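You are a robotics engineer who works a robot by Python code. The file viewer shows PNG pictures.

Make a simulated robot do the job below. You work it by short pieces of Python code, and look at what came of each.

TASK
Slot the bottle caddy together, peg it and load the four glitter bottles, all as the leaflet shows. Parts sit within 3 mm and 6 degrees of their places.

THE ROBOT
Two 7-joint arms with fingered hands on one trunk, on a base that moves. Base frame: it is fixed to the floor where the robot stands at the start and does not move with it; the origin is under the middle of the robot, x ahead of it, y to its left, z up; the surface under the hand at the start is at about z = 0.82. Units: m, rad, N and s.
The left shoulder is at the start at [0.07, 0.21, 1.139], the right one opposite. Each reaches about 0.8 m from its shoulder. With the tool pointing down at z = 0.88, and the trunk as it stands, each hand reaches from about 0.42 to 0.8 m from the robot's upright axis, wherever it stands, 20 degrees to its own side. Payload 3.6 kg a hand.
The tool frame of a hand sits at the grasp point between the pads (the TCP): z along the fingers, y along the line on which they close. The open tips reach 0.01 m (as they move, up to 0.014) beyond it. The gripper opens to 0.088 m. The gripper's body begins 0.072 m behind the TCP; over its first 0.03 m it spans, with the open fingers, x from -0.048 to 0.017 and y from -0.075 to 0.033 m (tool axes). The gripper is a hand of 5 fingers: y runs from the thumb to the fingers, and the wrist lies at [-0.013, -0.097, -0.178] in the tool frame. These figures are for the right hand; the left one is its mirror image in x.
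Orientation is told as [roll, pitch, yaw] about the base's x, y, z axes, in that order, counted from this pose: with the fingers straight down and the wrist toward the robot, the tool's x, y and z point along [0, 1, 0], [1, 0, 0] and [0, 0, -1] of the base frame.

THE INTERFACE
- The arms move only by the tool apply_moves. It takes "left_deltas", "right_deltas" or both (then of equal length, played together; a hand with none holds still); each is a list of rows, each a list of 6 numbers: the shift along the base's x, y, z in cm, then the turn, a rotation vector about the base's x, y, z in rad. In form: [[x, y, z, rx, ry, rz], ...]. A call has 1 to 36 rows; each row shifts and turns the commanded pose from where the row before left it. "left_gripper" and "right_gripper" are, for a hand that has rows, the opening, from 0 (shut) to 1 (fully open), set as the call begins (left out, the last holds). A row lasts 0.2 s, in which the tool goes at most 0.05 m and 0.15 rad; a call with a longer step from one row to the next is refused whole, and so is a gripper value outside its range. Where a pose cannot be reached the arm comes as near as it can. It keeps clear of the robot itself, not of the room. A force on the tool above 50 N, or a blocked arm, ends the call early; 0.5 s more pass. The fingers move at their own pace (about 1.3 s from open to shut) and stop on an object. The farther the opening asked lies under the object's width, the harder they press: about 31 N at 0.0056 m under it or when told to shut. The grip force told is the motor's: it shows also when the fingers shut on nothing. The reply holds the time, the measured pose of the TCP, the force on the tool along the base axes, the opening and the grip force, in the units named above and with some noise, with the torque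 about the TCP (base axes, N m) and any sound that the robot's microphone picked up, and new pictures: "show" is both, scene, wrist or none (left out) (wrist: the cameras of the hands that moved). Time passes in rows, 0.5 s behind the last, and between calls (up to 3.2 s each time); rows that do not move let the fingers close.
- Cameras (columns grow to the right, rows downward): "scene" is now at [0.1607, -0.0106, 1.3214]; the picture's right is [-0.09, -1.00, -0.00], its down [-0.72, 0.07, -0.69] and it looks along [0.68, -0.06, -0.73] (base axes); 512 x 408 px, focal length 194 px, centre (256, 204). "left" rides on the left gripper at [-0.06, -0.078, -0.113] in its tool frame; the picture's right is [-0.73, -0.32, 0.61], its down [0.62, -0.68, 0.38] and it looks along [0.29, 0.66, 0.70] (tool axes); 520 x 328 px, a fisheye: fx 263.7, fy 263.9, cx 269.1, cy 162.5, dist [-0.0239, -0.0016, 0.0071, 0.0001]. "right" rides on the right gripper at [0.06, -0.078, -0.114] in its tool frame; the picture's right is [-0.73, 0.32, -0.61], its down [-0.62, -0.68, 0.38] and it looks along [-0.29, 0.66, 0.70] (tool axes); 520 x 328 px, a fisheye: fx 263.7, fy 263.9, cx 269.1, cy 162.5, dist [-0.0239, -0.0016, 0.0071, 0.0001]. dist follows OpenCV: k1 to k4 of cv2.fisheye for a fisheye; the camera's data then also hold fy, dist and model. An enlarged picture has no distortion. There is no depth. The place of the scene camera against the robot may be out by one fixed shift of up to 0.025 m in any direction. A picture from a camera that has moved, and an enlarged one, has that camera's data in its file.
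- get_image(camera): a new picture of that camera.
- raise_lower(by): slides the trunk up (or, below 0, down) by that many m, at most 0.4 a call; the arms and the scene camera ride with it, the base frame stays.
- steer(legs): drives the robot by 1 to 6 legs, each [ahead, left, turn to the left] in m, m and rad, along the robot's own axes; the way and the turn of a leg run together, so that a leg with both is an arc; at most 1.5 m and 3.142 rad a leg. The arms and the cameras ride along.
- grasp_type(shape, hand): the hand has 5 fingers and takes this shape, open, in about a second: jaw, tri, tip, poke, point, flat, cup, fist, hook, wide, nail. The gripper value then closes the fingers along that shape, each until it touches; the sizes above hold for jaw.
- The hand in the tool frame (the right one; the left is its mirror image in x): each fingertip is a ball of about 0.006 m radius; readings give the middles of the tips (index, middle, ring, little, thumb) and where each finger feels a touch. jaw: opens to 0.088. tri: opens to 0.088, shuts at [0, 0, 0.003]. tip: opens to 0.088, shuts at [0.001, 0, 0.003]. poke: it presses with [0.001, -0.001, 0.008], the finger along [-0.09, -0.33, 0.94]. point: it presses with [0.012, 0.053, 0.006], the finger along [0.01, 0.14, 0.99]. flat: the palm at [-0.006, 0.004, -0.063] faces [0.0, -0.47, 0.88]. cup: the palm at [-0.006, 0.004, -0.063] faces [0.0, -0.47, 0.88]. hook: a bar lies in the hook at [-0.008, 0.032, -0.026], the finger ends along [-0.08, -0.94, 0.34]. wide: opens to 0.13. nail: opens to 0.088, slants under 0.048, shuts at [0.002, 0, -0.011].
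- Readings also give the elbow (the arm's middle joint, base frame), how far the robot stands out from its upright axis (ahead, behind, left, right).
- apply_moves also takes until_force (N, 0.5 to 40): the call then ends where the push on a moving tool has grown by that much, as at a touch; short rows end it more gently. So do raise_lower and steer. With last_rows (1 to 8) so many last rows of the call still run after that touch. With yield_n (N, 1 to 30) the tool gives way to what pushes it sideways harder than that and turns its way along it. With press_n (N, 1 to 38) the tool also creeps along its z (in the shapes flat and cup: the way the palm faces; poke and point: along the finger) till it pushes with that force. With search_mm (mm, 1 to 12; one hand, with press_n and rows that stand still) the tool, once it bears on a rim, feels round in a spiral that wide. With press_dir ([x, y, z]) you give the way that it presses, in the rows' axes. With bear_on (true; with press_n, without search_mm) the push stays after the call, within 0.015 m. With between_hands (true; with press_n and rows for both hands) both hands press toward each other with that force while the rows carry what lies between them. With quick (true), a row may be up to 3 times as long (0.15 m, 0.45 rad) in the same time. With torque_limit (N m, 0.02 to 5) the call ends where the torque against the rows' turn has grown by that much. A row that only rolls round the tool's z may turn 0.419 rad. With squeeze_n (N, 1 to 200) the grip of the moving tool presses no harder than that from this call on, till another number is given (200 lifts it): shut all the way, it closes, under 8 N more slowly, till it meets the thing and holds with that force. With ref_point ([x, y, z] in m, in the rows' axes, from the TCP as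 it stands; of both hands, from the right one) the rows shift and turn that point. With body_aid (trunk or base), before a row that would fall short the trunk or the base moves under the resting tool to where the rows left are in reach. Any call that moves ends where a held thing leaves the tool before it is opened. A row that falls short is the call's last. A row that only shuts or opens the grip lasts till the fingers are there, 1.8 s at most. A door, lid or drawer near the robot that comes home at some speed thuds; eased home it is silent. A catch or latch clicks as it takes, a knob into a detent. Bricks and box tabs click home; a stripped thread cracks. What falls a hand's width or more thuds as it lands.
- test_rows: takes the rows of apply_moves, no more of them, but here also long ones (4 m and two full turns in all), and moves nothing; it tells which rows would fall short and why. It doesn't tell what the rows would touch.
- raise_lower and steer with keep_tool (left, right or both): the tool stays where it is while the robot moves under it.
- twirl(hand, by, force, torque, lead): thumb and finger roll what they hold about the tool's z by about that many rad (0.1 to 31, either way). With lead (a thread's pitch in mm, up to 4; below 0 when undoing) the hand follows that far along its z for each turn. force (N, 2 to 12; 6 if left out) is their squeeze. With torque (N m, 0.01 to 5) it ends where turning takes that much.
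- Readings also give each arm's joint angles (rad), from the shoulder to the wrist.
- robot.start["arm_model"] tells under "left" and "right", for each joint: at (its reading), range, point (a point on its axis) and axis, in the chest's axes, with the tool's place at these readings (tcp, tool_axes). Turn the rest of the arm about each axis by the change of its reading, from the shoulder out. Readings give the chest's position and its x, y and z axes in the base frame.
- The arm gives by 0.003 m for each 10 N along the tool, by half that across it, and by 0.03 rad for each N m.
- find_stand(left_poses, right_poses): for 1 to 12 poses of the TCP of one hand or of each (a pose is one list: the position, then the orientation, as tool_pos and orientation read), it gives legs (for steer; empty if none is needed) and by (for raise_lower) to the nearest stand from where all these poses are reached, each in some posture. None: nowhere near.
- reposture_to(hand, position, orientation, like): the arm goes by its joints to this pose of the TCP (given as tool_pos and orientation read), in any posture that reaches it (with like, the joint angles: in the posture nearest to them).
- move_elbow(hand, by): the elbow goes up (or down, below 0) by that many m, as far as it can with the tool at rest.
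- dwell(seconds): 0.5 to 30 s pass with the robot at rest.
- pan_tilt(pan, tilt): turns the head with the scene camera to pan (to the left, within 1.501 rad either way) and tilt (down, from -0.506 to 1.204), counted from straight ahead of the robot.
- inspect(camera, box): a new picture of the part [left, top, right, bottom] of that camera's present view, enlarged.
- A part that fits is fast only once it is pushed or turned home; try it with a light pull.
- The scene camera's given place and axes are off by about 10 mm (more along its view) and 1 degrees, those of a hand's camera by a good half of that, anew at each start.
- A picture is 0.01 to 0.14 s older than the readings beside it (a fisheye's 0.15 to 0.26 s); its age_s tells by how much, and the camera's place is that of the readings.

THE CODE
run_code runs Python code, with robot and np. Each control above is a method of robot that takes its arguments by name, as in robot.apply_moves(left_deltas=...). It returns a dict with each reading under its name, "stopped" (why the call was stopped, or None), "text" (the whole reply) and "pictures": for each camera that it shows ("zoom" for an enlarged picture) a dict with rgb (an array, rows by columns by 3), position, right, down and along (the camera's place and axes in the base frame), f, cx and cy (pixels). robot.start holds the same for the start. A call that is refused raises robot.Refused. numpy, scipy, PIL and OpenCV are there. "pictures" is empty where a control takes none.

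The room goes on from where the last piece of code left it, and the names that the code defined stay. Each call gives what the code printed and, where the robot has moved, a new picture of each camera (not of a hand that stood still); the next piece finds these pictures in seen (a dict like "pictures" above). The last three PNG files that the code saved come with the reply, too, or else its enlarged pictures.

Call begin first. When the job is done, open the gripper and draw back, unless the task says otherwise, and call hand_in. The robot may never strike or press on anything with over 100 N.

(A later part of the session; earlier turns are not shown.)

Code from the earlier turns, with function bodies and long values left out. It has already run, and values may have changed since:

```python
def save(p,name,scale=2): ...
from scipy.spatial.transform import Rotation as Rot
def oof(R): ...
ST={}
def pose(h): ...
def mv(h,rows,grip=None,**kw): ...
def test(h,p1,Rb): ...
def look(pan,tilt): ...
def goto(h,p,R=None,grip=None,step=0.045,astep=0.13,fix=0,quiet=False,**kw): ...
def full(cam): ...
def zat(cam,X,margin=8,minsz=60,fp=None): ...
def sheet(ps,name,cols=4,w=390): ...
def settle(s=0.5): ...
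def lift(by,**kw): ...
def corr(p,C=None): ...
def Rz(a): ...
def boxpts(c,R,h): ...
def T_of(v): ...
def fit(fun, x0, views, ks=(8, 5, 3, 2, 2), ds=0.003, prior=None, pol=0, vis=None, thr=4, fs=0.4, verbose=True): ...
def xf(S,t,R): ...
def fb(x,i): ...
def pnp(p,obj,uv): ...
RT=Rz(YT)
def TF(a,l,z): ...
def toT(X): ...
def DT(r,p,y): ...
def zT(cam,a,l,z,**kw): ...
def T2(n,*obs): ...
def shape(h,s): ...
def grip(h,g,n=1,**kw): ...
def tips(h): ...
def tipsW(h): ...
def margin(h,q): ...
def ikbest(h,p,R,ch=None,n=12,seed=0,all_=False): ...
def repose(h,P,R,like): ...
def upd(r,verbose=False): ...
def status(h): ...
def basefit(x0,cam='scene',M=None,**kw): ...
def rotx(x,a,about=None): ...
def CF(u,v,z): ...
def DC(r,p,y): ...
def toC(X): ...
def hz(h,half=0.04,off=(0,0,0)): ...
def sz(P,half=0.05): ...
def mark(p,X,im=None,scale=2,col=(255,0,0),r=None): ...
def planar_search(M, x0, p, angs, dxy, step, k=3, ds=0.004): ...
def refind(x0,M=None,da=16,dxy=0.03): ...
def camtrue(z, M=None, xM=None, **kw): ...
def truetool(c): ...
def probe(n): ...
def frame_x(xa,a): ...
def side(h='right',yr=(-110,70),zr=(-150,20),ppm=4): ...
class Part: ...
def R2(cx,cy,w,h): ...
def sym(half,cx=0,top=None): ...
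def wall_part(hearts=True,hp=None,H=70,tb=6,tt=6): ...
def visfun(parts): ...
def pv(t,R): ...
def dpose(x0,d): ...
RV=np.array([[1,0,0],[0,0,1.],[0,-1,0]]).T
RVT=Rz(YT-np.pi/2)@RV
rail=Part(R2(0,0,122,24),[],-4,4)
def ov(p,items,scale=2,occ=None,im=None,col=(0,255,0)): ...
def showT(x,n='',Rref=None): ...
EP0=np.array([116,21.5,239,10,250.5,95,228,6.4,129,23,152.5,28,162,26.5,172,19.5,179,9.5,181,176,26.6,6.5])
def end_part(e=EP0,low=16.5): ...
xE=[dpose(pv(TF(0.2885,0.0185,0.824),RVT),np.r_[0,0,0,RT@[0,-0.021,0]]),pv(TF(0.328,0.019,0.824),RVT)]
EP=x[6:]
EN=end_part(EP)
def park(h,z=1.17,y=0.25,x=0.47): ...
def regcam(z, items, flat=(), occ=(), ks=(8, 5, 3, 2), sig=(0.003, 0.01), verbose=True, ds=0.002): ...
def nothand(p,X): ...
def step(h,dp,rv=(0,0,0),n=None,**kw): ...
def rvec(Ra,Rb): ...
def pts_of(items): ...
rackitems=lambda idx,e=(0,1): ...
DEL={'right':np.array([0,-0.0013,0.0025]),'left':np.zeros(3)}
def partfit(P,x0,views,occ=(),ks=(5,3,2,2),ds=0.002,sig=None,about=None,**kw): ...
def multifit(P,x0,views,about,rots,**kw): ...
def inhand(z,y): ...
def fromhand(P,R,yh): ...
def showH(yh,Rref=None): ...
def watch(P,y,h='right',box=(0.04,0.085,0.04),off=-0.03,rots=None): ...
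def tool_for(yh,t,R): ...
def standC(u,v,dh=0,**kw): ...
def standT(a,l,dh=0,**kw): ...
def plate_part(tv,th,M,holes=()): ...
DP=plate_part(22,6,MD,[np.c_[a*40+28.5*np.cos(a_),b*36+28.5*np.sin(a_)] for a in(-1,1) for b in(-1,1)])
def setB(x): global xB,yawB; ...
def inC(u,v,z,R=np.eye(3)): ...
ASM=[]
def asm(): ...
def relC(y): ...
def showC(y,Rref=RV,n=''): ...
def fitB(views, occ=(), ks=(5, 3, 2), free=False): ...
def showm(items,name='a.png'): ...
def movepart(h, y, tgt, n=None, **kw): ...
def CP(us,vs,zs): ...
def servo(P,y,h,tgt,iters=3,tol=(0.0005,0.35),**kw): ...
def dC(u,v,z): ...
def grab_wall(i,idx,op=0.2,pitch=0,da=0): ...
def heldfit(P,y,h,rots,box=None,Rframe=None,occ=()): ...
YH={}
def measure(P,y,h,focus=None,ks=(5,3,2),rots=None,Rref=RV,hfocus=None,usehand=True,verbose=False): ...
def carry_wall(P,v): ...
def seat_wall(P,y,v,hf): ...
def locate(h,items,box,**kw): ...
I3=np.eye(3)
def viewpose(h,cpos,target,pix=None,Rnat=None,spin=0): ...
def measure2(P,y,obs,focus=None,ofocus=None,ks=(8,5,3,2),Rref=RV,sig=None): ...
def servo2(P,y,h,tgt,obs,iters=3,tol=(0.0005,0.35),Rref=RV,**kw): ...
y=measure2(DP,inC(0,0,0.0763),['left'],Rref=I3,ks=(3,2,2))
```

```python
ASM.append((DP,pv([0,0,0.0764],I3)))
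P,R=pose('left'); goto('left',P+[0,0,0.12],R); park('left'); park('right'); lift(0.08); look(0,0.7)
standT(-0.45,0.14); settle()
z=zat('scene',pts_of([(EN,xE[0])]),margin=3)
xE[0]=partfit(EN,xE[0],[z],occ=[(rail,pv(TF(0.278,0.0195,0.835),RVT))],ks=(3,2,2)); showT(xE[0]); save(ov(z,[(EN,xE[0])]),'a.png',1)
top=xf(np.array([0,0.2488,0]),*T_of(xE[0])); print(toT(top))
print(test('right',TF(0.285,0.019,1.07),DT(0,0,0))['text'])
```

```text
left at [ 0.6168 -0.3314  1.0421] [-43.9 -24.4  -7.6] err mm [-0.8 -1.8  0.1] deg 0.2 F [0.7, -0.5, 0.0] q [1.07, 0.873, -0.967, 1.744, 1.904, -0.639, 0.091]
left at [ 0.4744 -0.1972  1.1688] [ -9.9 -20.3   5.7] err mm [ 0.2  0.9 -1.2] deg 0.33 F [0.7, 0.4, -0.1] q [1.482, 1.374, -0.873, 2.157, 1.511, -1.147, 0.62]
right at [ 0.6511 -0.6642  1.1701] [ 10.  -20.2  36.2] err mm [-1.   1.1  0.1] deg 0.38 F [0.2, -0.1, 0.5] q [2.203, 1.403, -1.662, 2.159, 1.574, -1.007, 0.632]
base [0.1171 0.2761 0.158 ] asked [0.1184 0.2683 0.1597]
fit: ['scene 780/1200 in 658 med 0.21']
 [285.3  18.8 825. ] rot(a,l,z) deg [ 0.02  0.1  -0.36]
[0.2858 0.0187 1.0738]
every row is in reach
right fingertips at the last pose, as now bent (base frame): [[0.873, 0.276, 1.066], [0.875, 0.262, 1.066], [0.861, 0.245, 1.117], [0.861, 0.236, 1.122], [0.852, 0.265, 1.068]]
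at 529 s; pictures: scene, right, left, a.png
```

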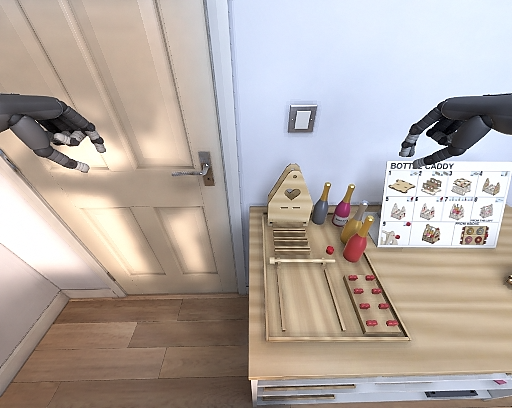

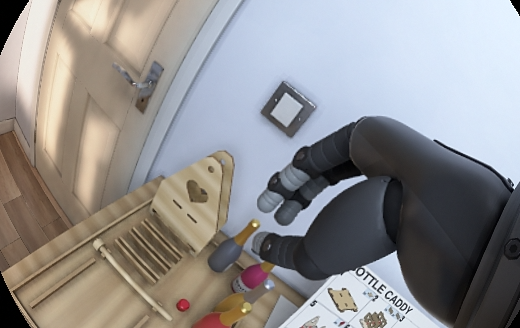

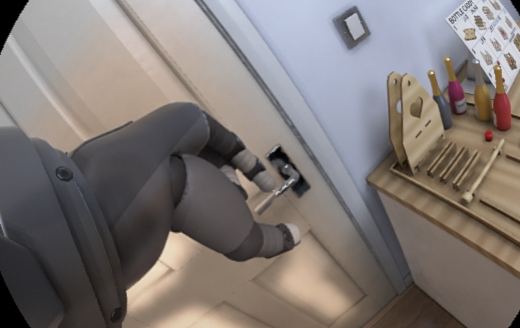

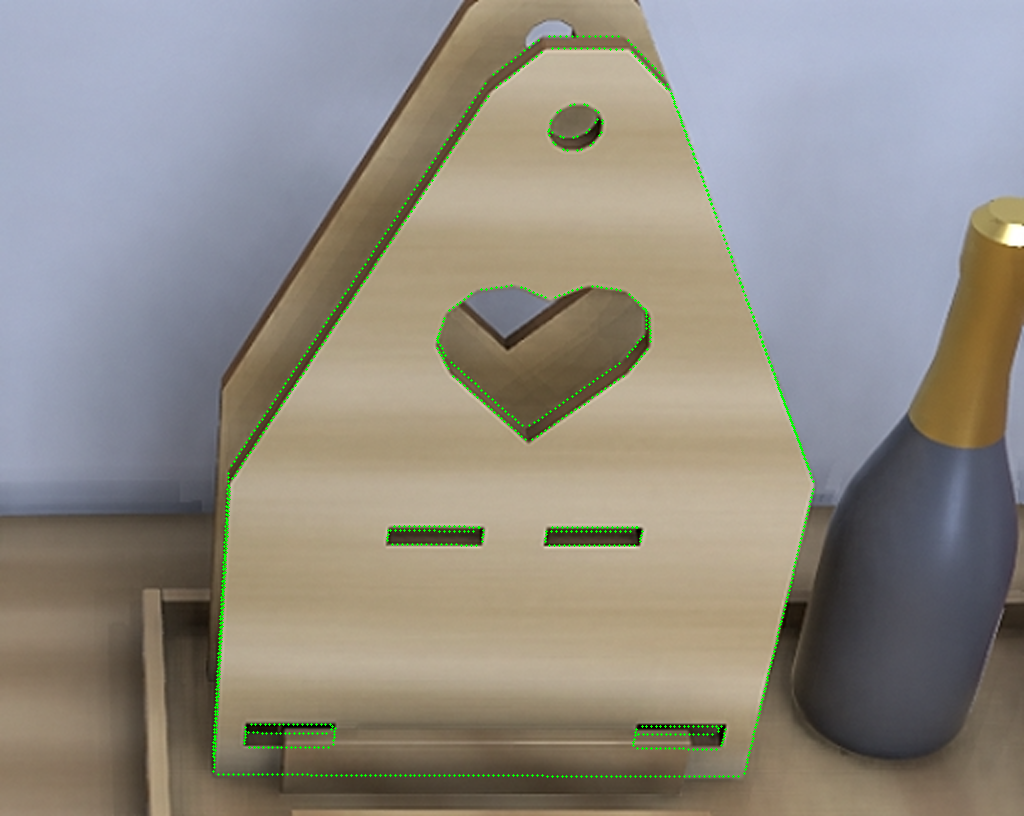

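```python
def end_part(e=EP0,low=17.0,bot=0.0,lh=9.5):
    half=[(80,bot),(80,e[0]),(e[1],e[2]),(e[3],e[4])]
    hh=[(0,e[8]),e[9:11],e[11:13],e[13:15],e[15:17],e[17:19],(0,e[19])]
    a=np.arange(12)*np.pi/6
    return Part(sym(half),[R2(s*22,e[5],e[20],e[21]) for s in(-1,1)]+[R2(s*58,low,e[20],lh) for s in(-1,1)]+[np.c_[e[7]*np.cos(a),e[6]+e[7]*np.sin(a)],sym(hh)],-3,3)
railE=(rail,pv(TF(0.278,0.0195,0.835),RVT))
x=fit(lambda x,i:xf(end_part(EP,*x[6:9]).S,*T_of(dpose(xE[0],x))),np.r_[np.zeros(6),17,0,9.5],[z],ks=(3,2,2),ds=0.001,vis=visfun(lambda x:[(EN,dpose(xE[0],x)),railE])); print(x)
EN=end_part(EP,17.1,0.3)
def grab_end(h,i,op=0.2):
    top=xf(np.array([0,0.2488,0]),*T_of(xE[i])); Rg=DT(0,0,0)
    G=top+[0,0,-0.0105]-Rg@(np.array([0,-0.0010,0.003])+DEL[h]*[1,0,1]+[0,-0.0005,0])
    items=[(EN,xE[j]) for j in range(i,2)]; box=boxpts(top+[0,0,-0.08],RT,[0.03,0.07,0.09])
    goto(h,G+RT@[-0.05,0,0.06],Rg,grip=op); goto(h,G+[0,0,0.03],Rg); settle(0.6)
    P,R=locate(h,items,box); print(np.round((P-G)*1e3,1),np.degrees(rvec(Rg,R)))
    step(h,(G-P)*[1,1,0]); step(h,[0,0,G[2]-P[2]],n=10,until_force=4); settle(0.6)
    P,R=locate(h,items,box); print(np.round((P-G)*1e3,1),np.degrees(rvec(Rg,R))); status(h)
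    zs=sz(top,0.04)
    sheet([ov(locate.c,items),ov(zs,items)],'a.png',2,800); return G,P
G,P=grab_end('right',0)
```

```text
fit: ['scene 1600/2380 in 1353 med 0.16']
[-0.0006  0.      0.0003 -0.0003  0.0004  0.0039 17.4686 -0.4378  9.3874]
right at [0.816  0.2606 1.1287] [-0.   0.1  9.3] err mm [-0.2  2.8 -0.1] deg 0.17 F [0.5, -0.1, 0.5] q [1.892, 0.419, -1.845, 1.178, 1.435, -1.084, 0.831]
right at [0.8662 0.2654 1.0996] [ 0.1 -0.1  9.3] err mm [ 0.7 -0.4  0.8] deg 0.25 F [-0.3, 0.7, 0.2] q [1.763, 0.257, -1.796, 0.791, 1.475, -1.019, 0.611]
fit: ['right 795/2400 in 687 med 0.27']
[ 2.4  0.6 29.5] [ 0.079   0.3891 -0.1053]
fit: ['right 717/2400 in 636 med 0.19']
[-0.8 -0.9  0.9] [ 0.0353  0.347  -0.0745]
right pos [0.8633 0.2637 1.0696] ori [ 0.1 -0.1  9.3] F [0.03, 0.28, -0.21] T [0.0, 0.0, 0.03] gap 0.0169 grip 0.1 touch None
at 537 s; pictures: scene, right, a.png
```

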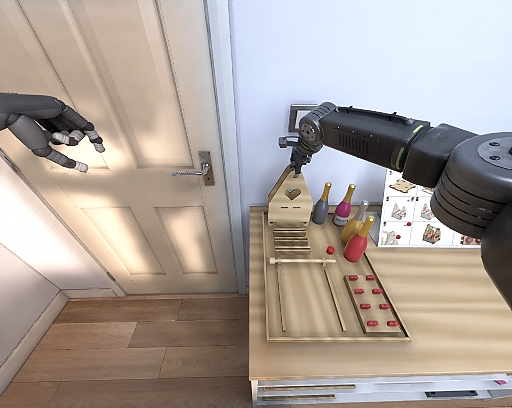

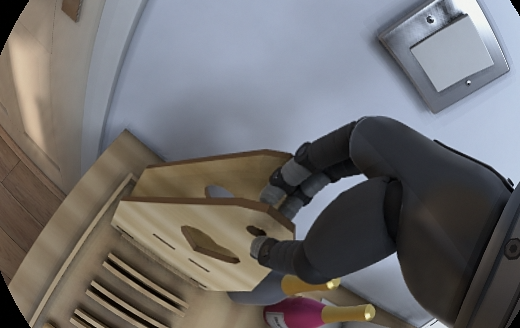

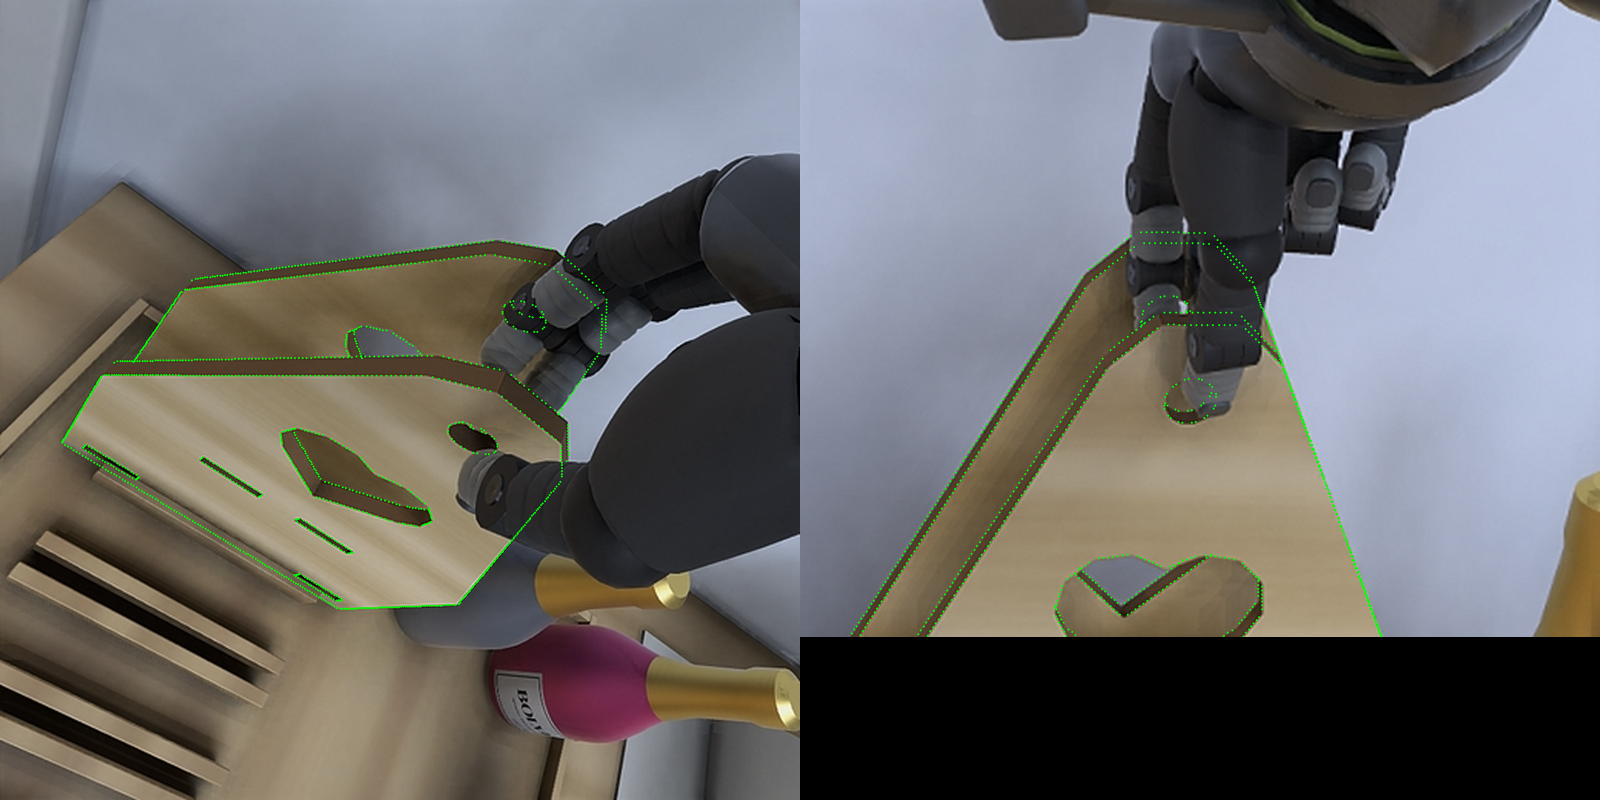

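```python
step('right',G-P); grip('right',0.0,squeeze_n=6); settle(1.0); status('right')
def ehand(h,y,rots=((0,0,0),)):
    zh=zat(h,pts_of([(EN,y)]),margin=10)
    y=multifit(EN,y,[zh],pose(h)[0],[RT@np.array(r,float) for r in rots]); YH[h]=inhand(zh,y); showH(YH[h])
    tp=xf(np.array([0,0.2488,0]),*T_of(YH[h])); print('top in tool',np.round(tp*1e3,1)); ehand.z=zh; return y
y=ehand('right',xE[0])
step('right',[0,0,0.01],n=5,until_force=4); settle(1.0); status('right')
y=ehand('right',fromhand(*truetool(corr(full('right'))),YH['right']))
save(ov(ehand.z,[(EN,y)]),'a.png',1)
```

```text
right pos [0.863  0.2658 1.0686] ori [ 0.1 -0.1  9.3] F [0.07, 0.06, -0.02] T [0.0, -0.02, -0.02] gap 0.0002 grip 5.8 touch [[0.0077, 0.0021, 0.0041], [-0.0073, 0.0023, 0.0041], None, None, [-0.0002, -0.0035, 0.0033]]
fit: ['right 543/1200 in 510 med 0.16']
in hand [ -0.4  -0.2 244.1] [-0.58  0.04  0.5 ]
top in tool [-0.5 -2.7 -4.7]
right pos [0.8629 0.2644 1.077 ] ori [ 0.1 -0.1  9.3] F [-0.18, -0.15, -0.78] T [0.01, -0.01, -0.02] gap 0.0002 grip 6.8 touch [[0.0081, 0.0019, 0.0046], [-0.0071, 0.0023, 0.0033], None, None, [0.0, -0.0043, 0.0031]]
fit: ['right 594/1200 in 526 med 0.17']
in hand [  0.3  -0.8 244.3] [-0.44  0.19 -0.29]
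top in tool [-0.6 -2.7 -4.5]
at 543 s; pictures: scene, right, a.png
```

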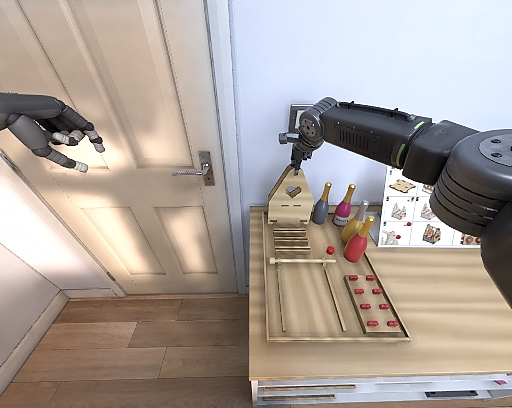

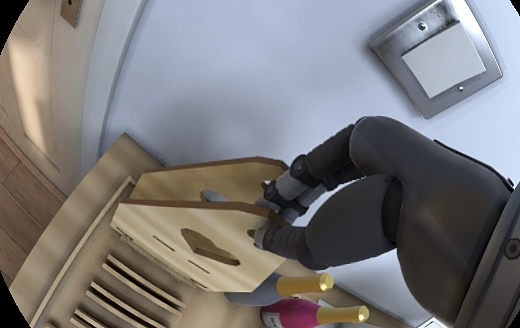

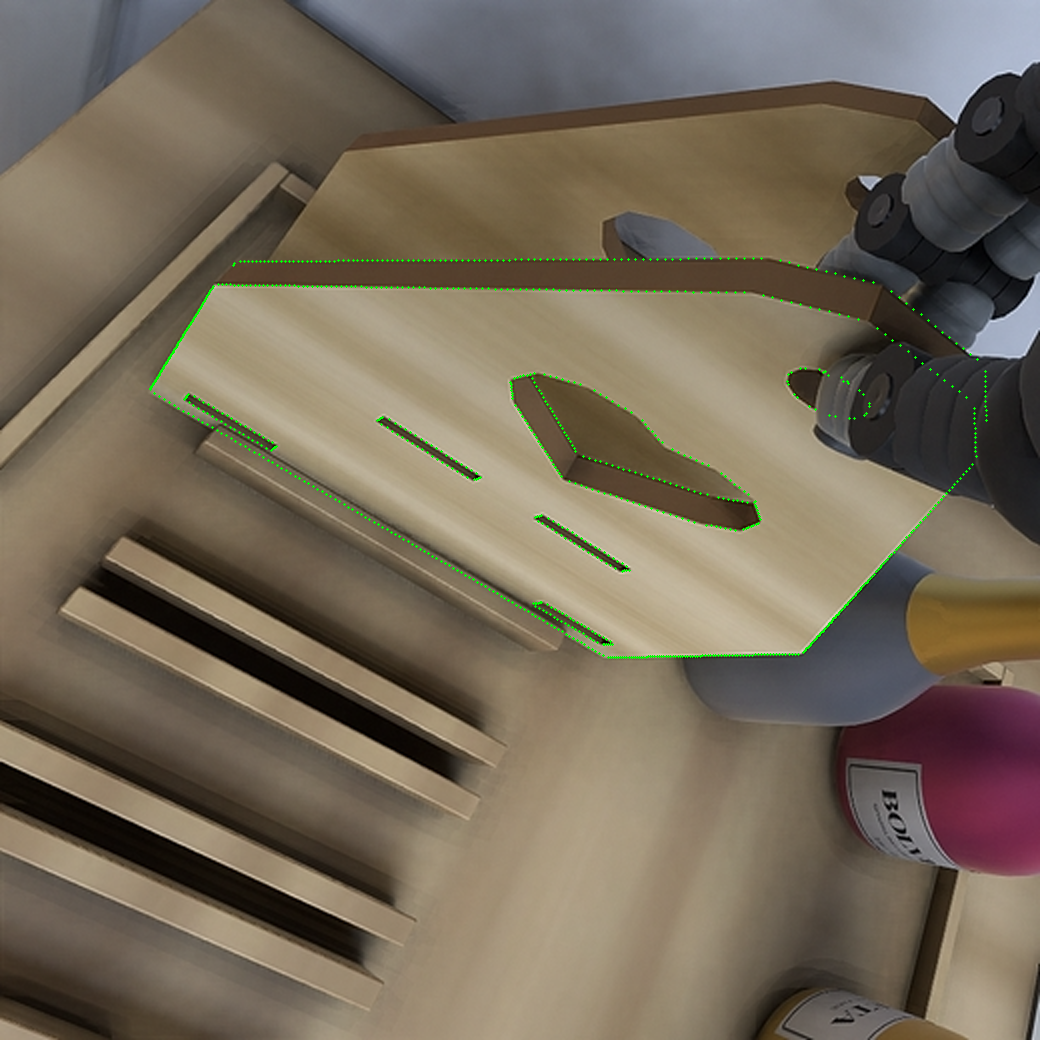

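```python
def smooth(h,dp,rv=(0,0,0),n=None,**kw):
    dp=np.array(dp,float); rv=np.array(rv,float)
    n=n or int(min(36,max(4,np.ceil(np.linalg.norm(dp)/0.012),np.ceil(np.linalg.norm(rv)/0.05))))
    w=np.sin(np.pi*(np.arange(n)+0.5)/n); w/=w.sum()
    return mv(h,[list(dp*100*a)+list(rv*a) for a in w],**kw)
def sgoto(h,p,R,**kw):
    P0,Ra=pose(h); r=smooth(h,np.array(p)-P0,rvec(Ra,R),**kw); P0,Ra=pose(h)
    print(h,'err',np.round((P0-p)*1e3,1),round(np.degrees(np.linalg.norm(rvec(Ra,R))),2),'q',ST[h+'_joint angles']); return r
def cur(h): return fromhand(*truetool(corr(full(h))),YH[h])
step('right',[0,0,0.025],n=12,until_force=4); settle(0.5); y=ehand('right',cur('right'),[(0,0,0),(0,3,0),(0,0,5)])
smooth('right',RT@[-0.02,0,0.04]); settle(0.5)
smooth('right',RT@[-0.15,0,0.02]); settle(1.5); status('right'); y=ehand('right',cur('right'),[(0,0,0),(0,3,0),(0,0,5)])
settle(2); y=ehand('right',y); showT(y)
save(ov(ehand.z,[(EN,y)]),'a.png',1)
```

```text
fit: ['right 624/1200 in 613 med 0.19']
in hand [ -0.1  -5.7 244.6] [ 0.79  0.1  -0.47]
top in tool [-0.6 -2.3 -4.2]
right pos [0.6939 0.2381 1.1645] ori [ 0.1 -0.1  9.2] F [-0.09, 0.12, 0.1] T [0.02, -0.03, 0.0] gap 0.0002 grip 6.4 touch None
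fit: ['right 257/1200 in 173 med 0.19']
in hand [ -0.7 -24.3 252. ] [ 7.89  1.87 -2.61]
top in tool [-8.  10.1  5.7]
fit: ['right 257/1200 in 176 med 0.29']
in hand [ -0.6 -26.  250.1] [ 8.46  2.06 -4.17]
top in tool [-8.2 10.9  4.2]
 [ 89.   18.1 913.6] rot(a,l,z) deg [1.96 8.14 4.21]
at 554 s; pictures: scene, right, a.png
```

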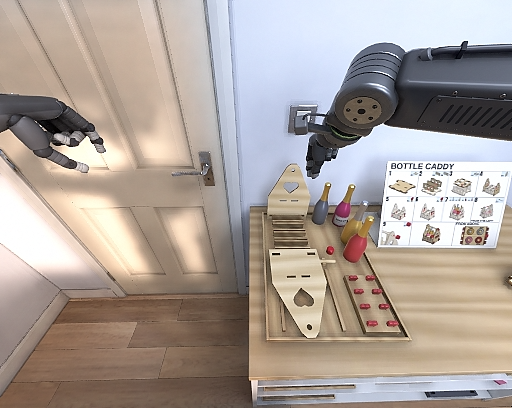

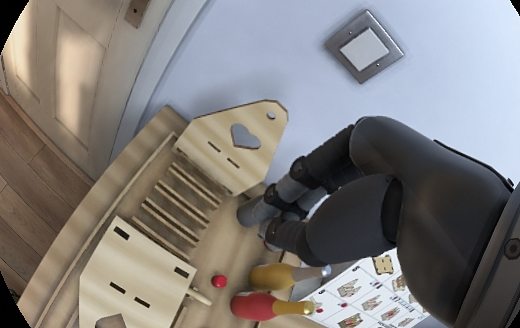

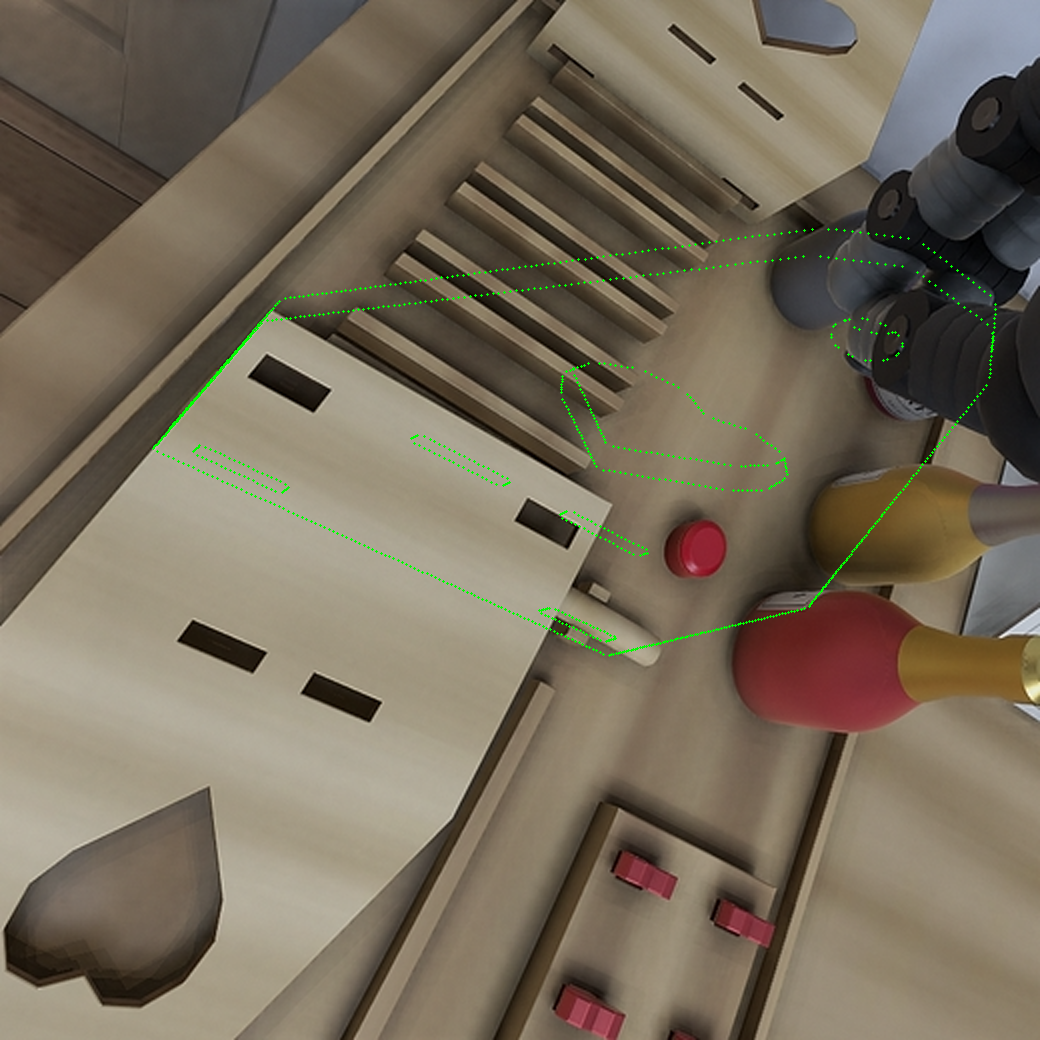

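```python
grip('right',0.8,squeeze_n=200); park('right',z=1.25); look(-0.1,0.9); settle()
z=zT('scene',(-0.13,0.17),(-0.13,0.12),(0.83,0.85),margin=2); save(z,'a.png'); zf=z
z2=zT('scene',(0.1,0.35),(-0.22,0.12),(0.83,1.05),margin=2); save(z2,'b.png')
```

```text
right at [0.6228 0.1024 1.2505] [ 10.  -20.1  23.7] err mm [ 2.2 -0.8  0.5] deg 0.33 F [-0.4, 0.6, 0.1] q [2.225, 1.405, -1.686, 2.157, 1.569, -1.011, 0.637]
at 559 s; pictures: scene, right, a.png, b.png
```

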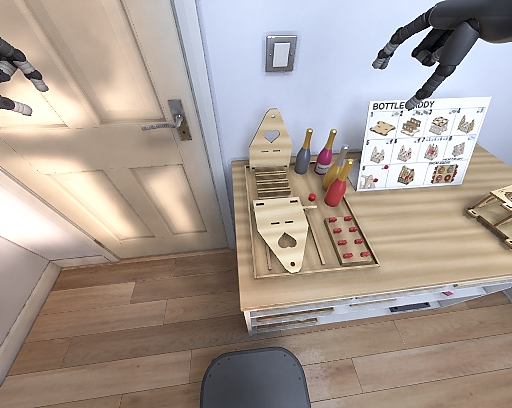

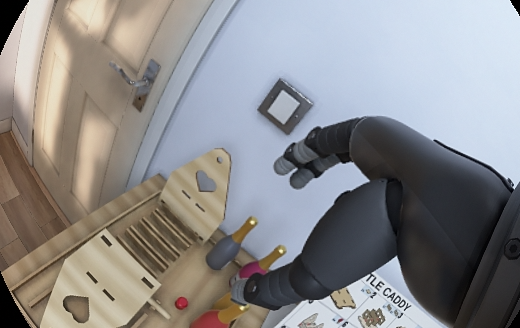

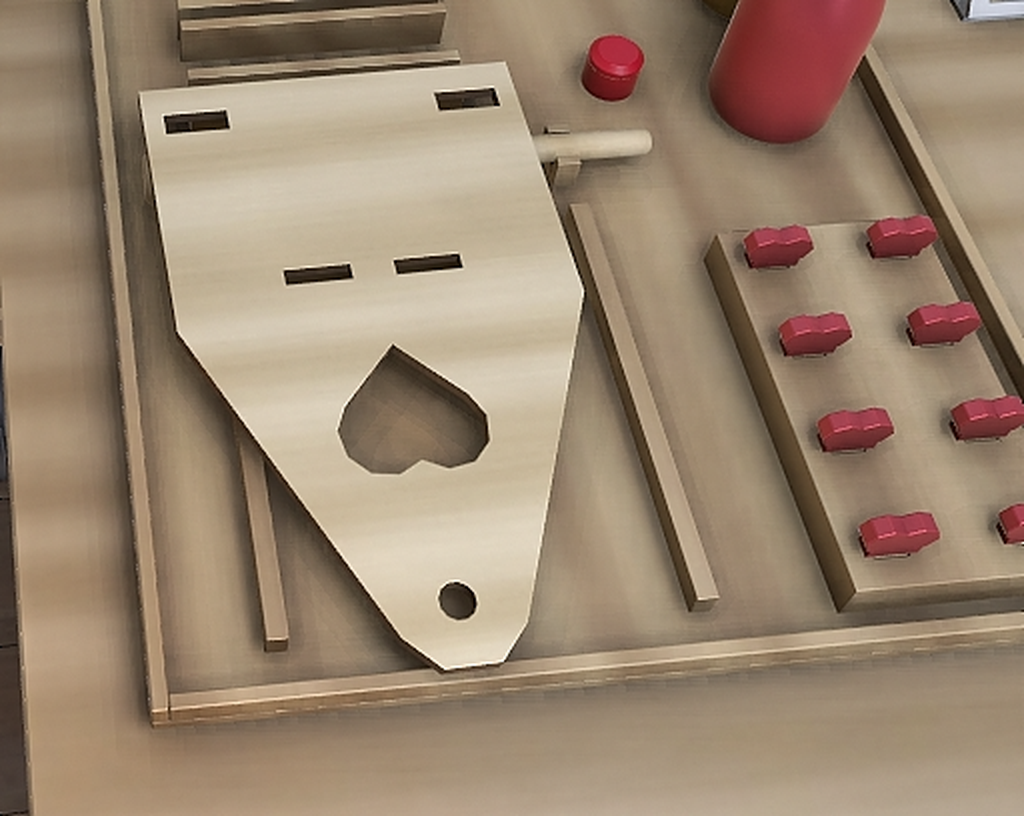

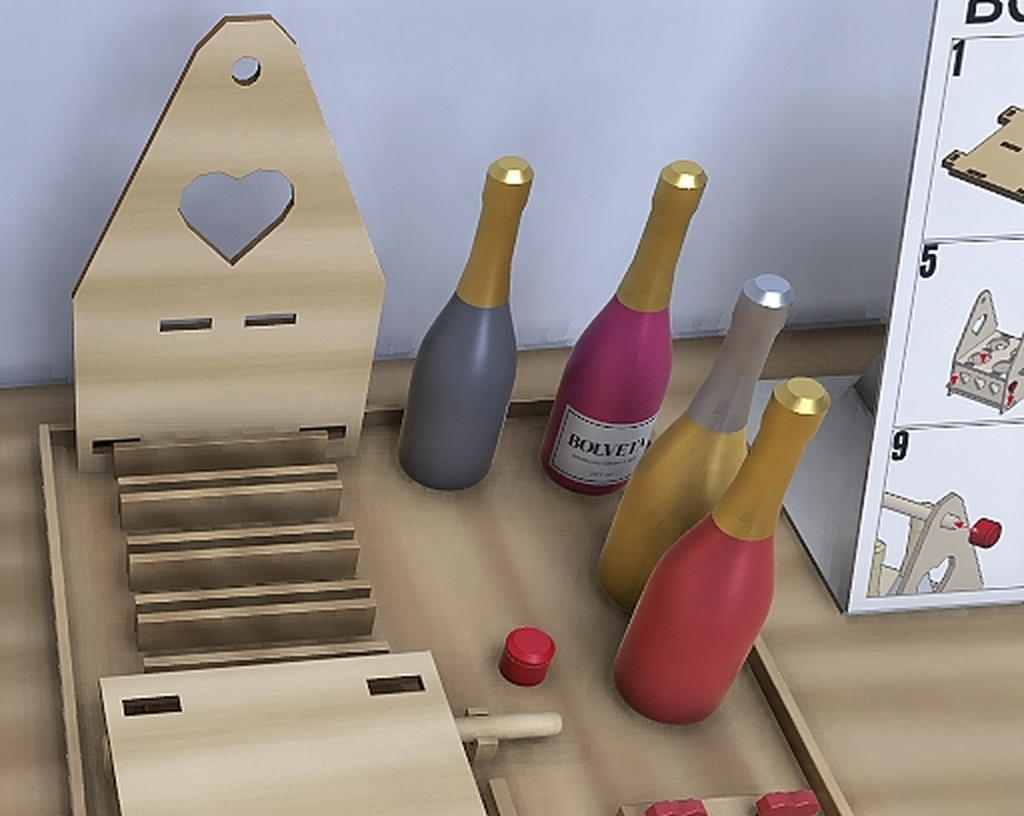

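```python
y=pnp(zf,[(-.08,0,.003),(.08,0,.003),(.08,.1138,.003),(-.08,.1138,.003),(0,.2268,.003),(0,.1282,.003)],np.array([(503,62),(139,92),(176,330),(584,290),(457,600),(393,345)])/2)
x=fit(lambda x,i:xf(end_part(EP,*x[6:9]).S,*T_of(dpose(y,x))),np.r_[np.zeros(6),17.1,0.3,9.5],[zf],ks=(4,3,2,2),ds=0.001,vis=visfun(lambda x:[(EN,dpose(y,x))])); print(x)
EN=end_part(EP,*x[6:9]); yF=dpose(y,x); t,R=T_of(yF); print(toT(t),(R.T@RT).round(3))
for n,p in dict(tip=(0,.2488,0),notch=(0,.1754,0),bl=(.08,0,0),br=(-.08,0,0)).items(): print(n,toT(xf(np.array(p),t,R)))
save(ov(zf,[(EN,yF)]),'a.png',1)
# tool frame in the panel frame for the heart grip: y from the top edge toward the heart, z into the near face
RHE=np.c_[np.cross([0,-1,0],[0,0,-1]),[0,-1,0],[0,0,-1.]]
print(RHE, np.degrees(oof(RT.T@R@RHE)))
# final poses at the caddy: panel z points outward
RE={'right':np.c_[[0,1,0],[0,0,1],[1,0,0.]],'left':np.c_[[0,-1,0],[0,0,1],[-1,0,0.]]}
for h,s in(('right',1),('left',-1)):
    Rt=Rz(-np.pi/2)@RE[h]@RHE
    for dh in(0,25,-25):
      for o in ikbest(h,(0.55,-s*0.15,1.03),Rz(np.radians(s*dh))@Rt,(np.array([0,0,1.22]),np.eye(3)),all_=True)[:2]: print(h,dh,round(o[0],2),o[1].round(2),o[2].round(2))
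```

```text
fit: ['scene 1680/2392 in 1487 med 0.17']
[-0.0007 -0.0006 -0.0001 -0.0076  0.0044 -0.0037 17.2475 -1.1617  9.6092]
[0.146  0.0223 0.8521] [[-0.04   0.998  0.038]
 [-0.998 -0.038 -0.05 ]
 [-0.049 -0.04   0.998]]
tip [-0.1023  0.0128  0.8395]
notch [-0.0291  0.0156  0.8432]
bl [0.1428 0.1022 0.8551]
br [ 0.1492 -0.0575  0.849 ]
[[ 1.  0.  0.]
 [ 0. -1.  0.]
 [ 0.  0. -1.]] [ 2.1877 -2.8907  2.1955]
right 0 0.35 [ 1.41  0.92 -1.63  1.41 -0.69  1.06 -1.43] [ 0.27 -0.44 -0.03]
right 0 0.28 [ 1.24  0.92 -1.36  1.41  2.28 -1.14  1.8 ] [ 0.27 -0.44 -0.06]
right -25 0.7 [ 1.09  1.08 -1.26  1.8  -1.25  0.71 -0.72] [ 0.22 -0.47 -0.07]
right -25 0.58 [ 1.09  1.08 -1.26  1.8   1.89 -0.72  2.42] [ 0.22 -0.47 -0.07]
left 0 0.36 [ 1.41  0.92 -1.63  1.41 -0.7   1.06 -1.43] [ 0.27  0.44 -0.03]
left 0 0.28 [ 1.24  0.91 -1.36  1.41  2.28 -1.14  1.8 ] [ 0.27  0.44 -0.06]
left -25 0.7 [ 1.1   1.08 -1.26  1.8  -1.25  0.71 -0.72] [ 0.22  0.47 -0.07]
left -25 0.58 [ 1.1   1.08 -1.26  1.8   1.89 -0.71  2.43] [ 0.22  0.47 -0.07]
at 559 s; pictures: a.png
```

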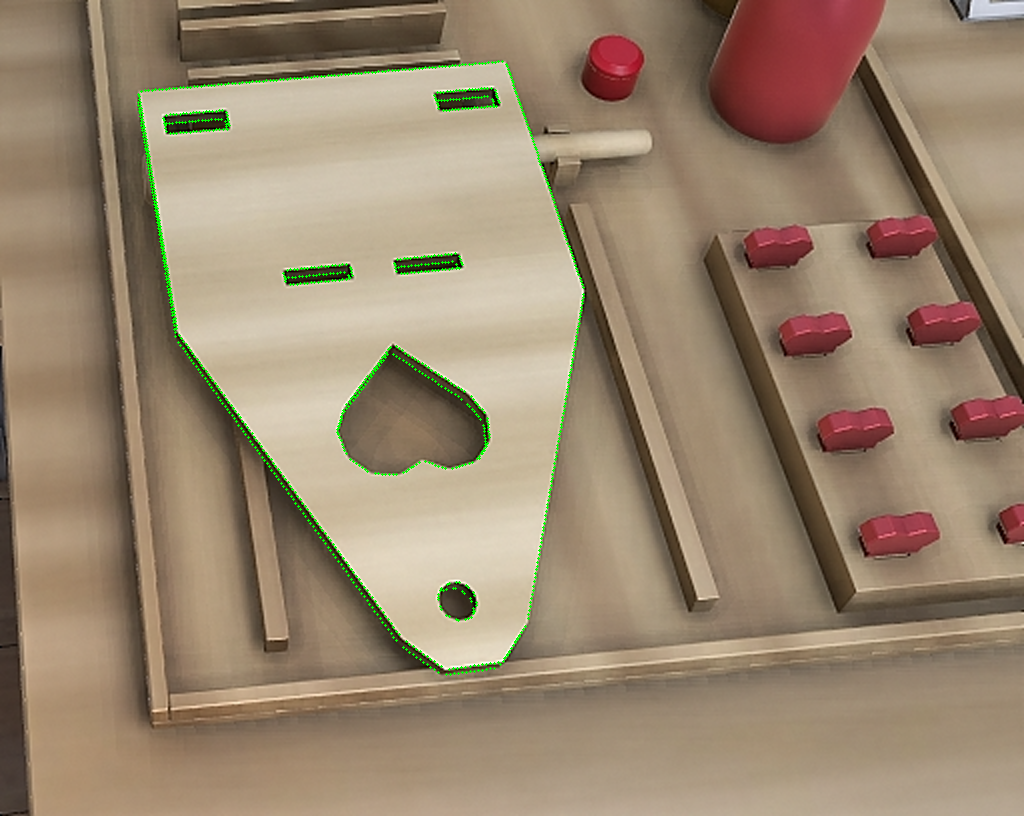

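```python
def end_tool(yE,h,yc,depth=0.0042,tilt=0.8):
    t,R=T_of(yE); Rg=R@RHE@Rot.from_rotvec([np.radians(tilt),0,0]).as_matrix()
    return t+R@[0,yc,0.003-depth]-Rg@(np.array([0,0,0.003])+DEL[h]),Rg
lift(-0.06); standT(-0.58,0.13); settle()
z=zat('scene',pts_of([(EN,yF)]),margin=3); yF=partfit(EN,yF,[z],ks=(3,2,2))
G,Rg=end_tool(yF,'right',0.2165)
print(test('right',G,Rg)['text'])
goto('right',G+[0,0,0.12],Rg,grip=1.0); goto('right',G+[0,0,0.025],Rg); settle(0.6)
boxF=pts_of([(EN,yF)])
P,R=locate('right',[(EN,yF)],boxF); print(np.round((P-G)*1e3,1),np.degrees(rvec(Rg,R)))
t,RF=T_of(yF); print(np.round(((P+(tips('right')[[0,1,4]]+DEL['right'])@R.T)-t)@RF*1e3,1))
save(ov(locate.c,[(EN,yF)]),'a.png',1)
```

```text
base [-0.0061  0.2415  0.158 ] asked [-0.0084  0.2378  0.1597]
fit: ['scene 845/1200 in 740 med 0.19']
every row is in reach
right fingertips at the last pose, as now bent (base frame): [[0.554, 0.22, 0.845], [0.557, 0.205, 0.844], [0.512, 0.181, 0.892], [0.513, 0.171, 0.897], [0.474, 0.197, 0.843]]
right at [0.5134 0.2044 0.965 ] [ 2.3 -1.9 11.4] err mm [-1.1  0.  -0.9] deg 0.13 F [0.1, 0.1, 0.5] q [1.829, 0.771, -1.934, 2.117, 0.935, -1.155, 1.517]
right at [0.5176 0.2044 0.8705] [ 2.1 -2.  11.5] err mm [ 3.1  0.  -0.4] deg 0.15 F [0.3, 0.0, 0.8] q [1.648, 0.719, -2.039, 2.039, 0.674, -1.065, 1.649]
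fit: ['right 551/1200 in 521 med 0.14']
[ 3.2  0.7 26.1] [-0.3331  0.1427 -0.0971]
[[  7.7 164.4  23.6]
 [ -6.8 162.6  23.6]
 [  1.9 261.6  28.1]]
at 568 s; pictures: scene, right, left, a.png
```

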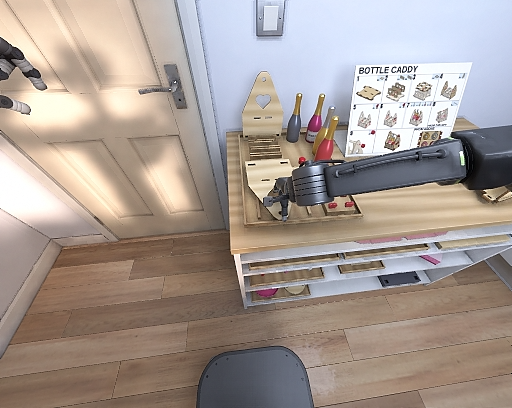

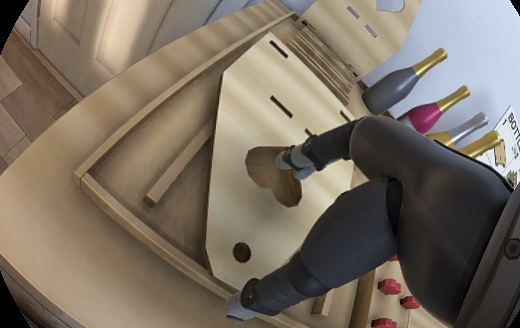

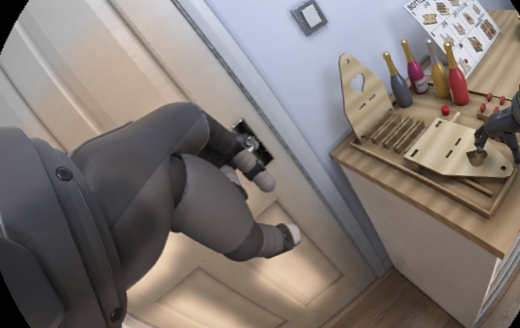

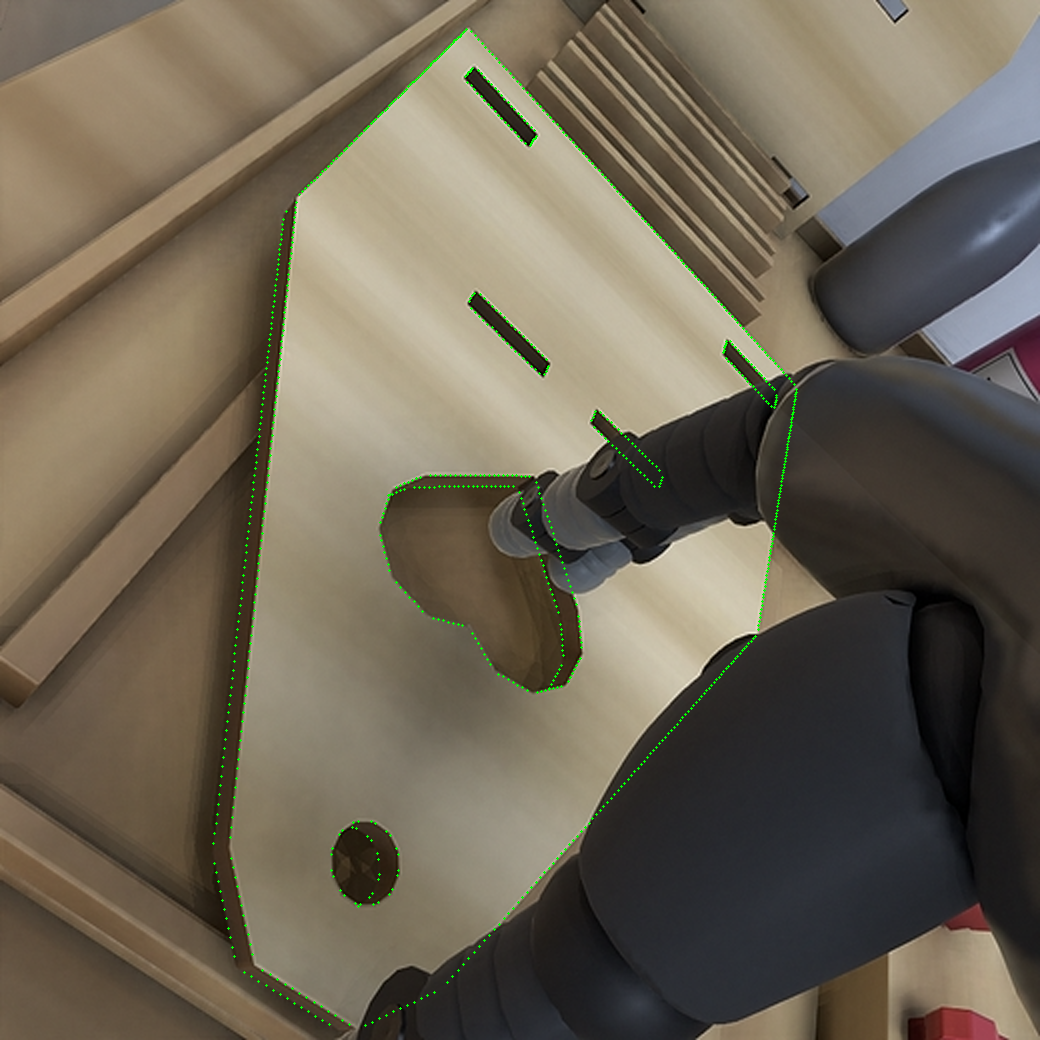

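```python
def tipsin(y,h,P,R,idx=(0,1,4)):
    t,RF=T_of(y); return np.round(((P+(tips(h)[list(idx)]+DEL[h])@R.T)-t)@RF*1e3,1).tolist()
step('right',(G-P)*[1,1,0]); step('right',[0,0,G[2]-P[2]],n=10,until_force=4); settle(0.6)
P,R=locate('right',[(EN,yF)],boxF); print(tipsin(yF,'right',P,R)); status('right')
t,RF=T_of(yF)
step('right',RF[:,1]*0.018,n=12,until_force=4); settle(0.6); status('right')
y0=dpose(yF,np.r_[RF[:,1]*0.011,0,0,0])
z=zat('scene',pts_of([(EN,y0)]),margin=3); yF=multifit(EN,y0,[z],y0[:3],[(0,0,0),(0,0,2),(0,0,-2)]); t,RF=T_of(yF); print(toT(xf(np.array([0,.2488,0]),t,RF)))
P,R=locate('right',[(EN,yF)],pts_of([(EN,yF)])); print(tipsin(yF,'right',P,R))
sheet([ov(z,[(EN,yF)]),ov(locate.c,[(EN,yF)])],'a.png',2,800)
```

```text
fit: ['right 509/1200 in 488 med 0.11']
[[7.0, 169.4, -0.3], [-7.5, 167.6, -0.2], [1.2, 266.7, 4.3]]
right pos [0.5136 0.2043 0.847 ] ori [ 2.2 -2.2 11.3] F [-0.01, -0.11, 0.51] T [0.01, -0.01, 0.04] gap 0.0824 grip 0.1 touch None
right pos [0.4963 0.1991 0.8456] ori [ 2.1 -2.1 11.3] F [0.53, 0.01, 0.13] T [0.0, -0.01, 0.03] gap 0.0808 grip 0.1 touch None
fit: ['scene 658/1200 in 550 med 0.16']
[-0.1156  0.0102  0.8391]
fit: ['right 515/1200 in 478 med 0.13']
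[[8.3, 172.1, -0.1], [-7.4, 171.5, -1.2], [2.4, 273.1, 2.4]]
at 578 s; pictures: scene, right, a.png
```

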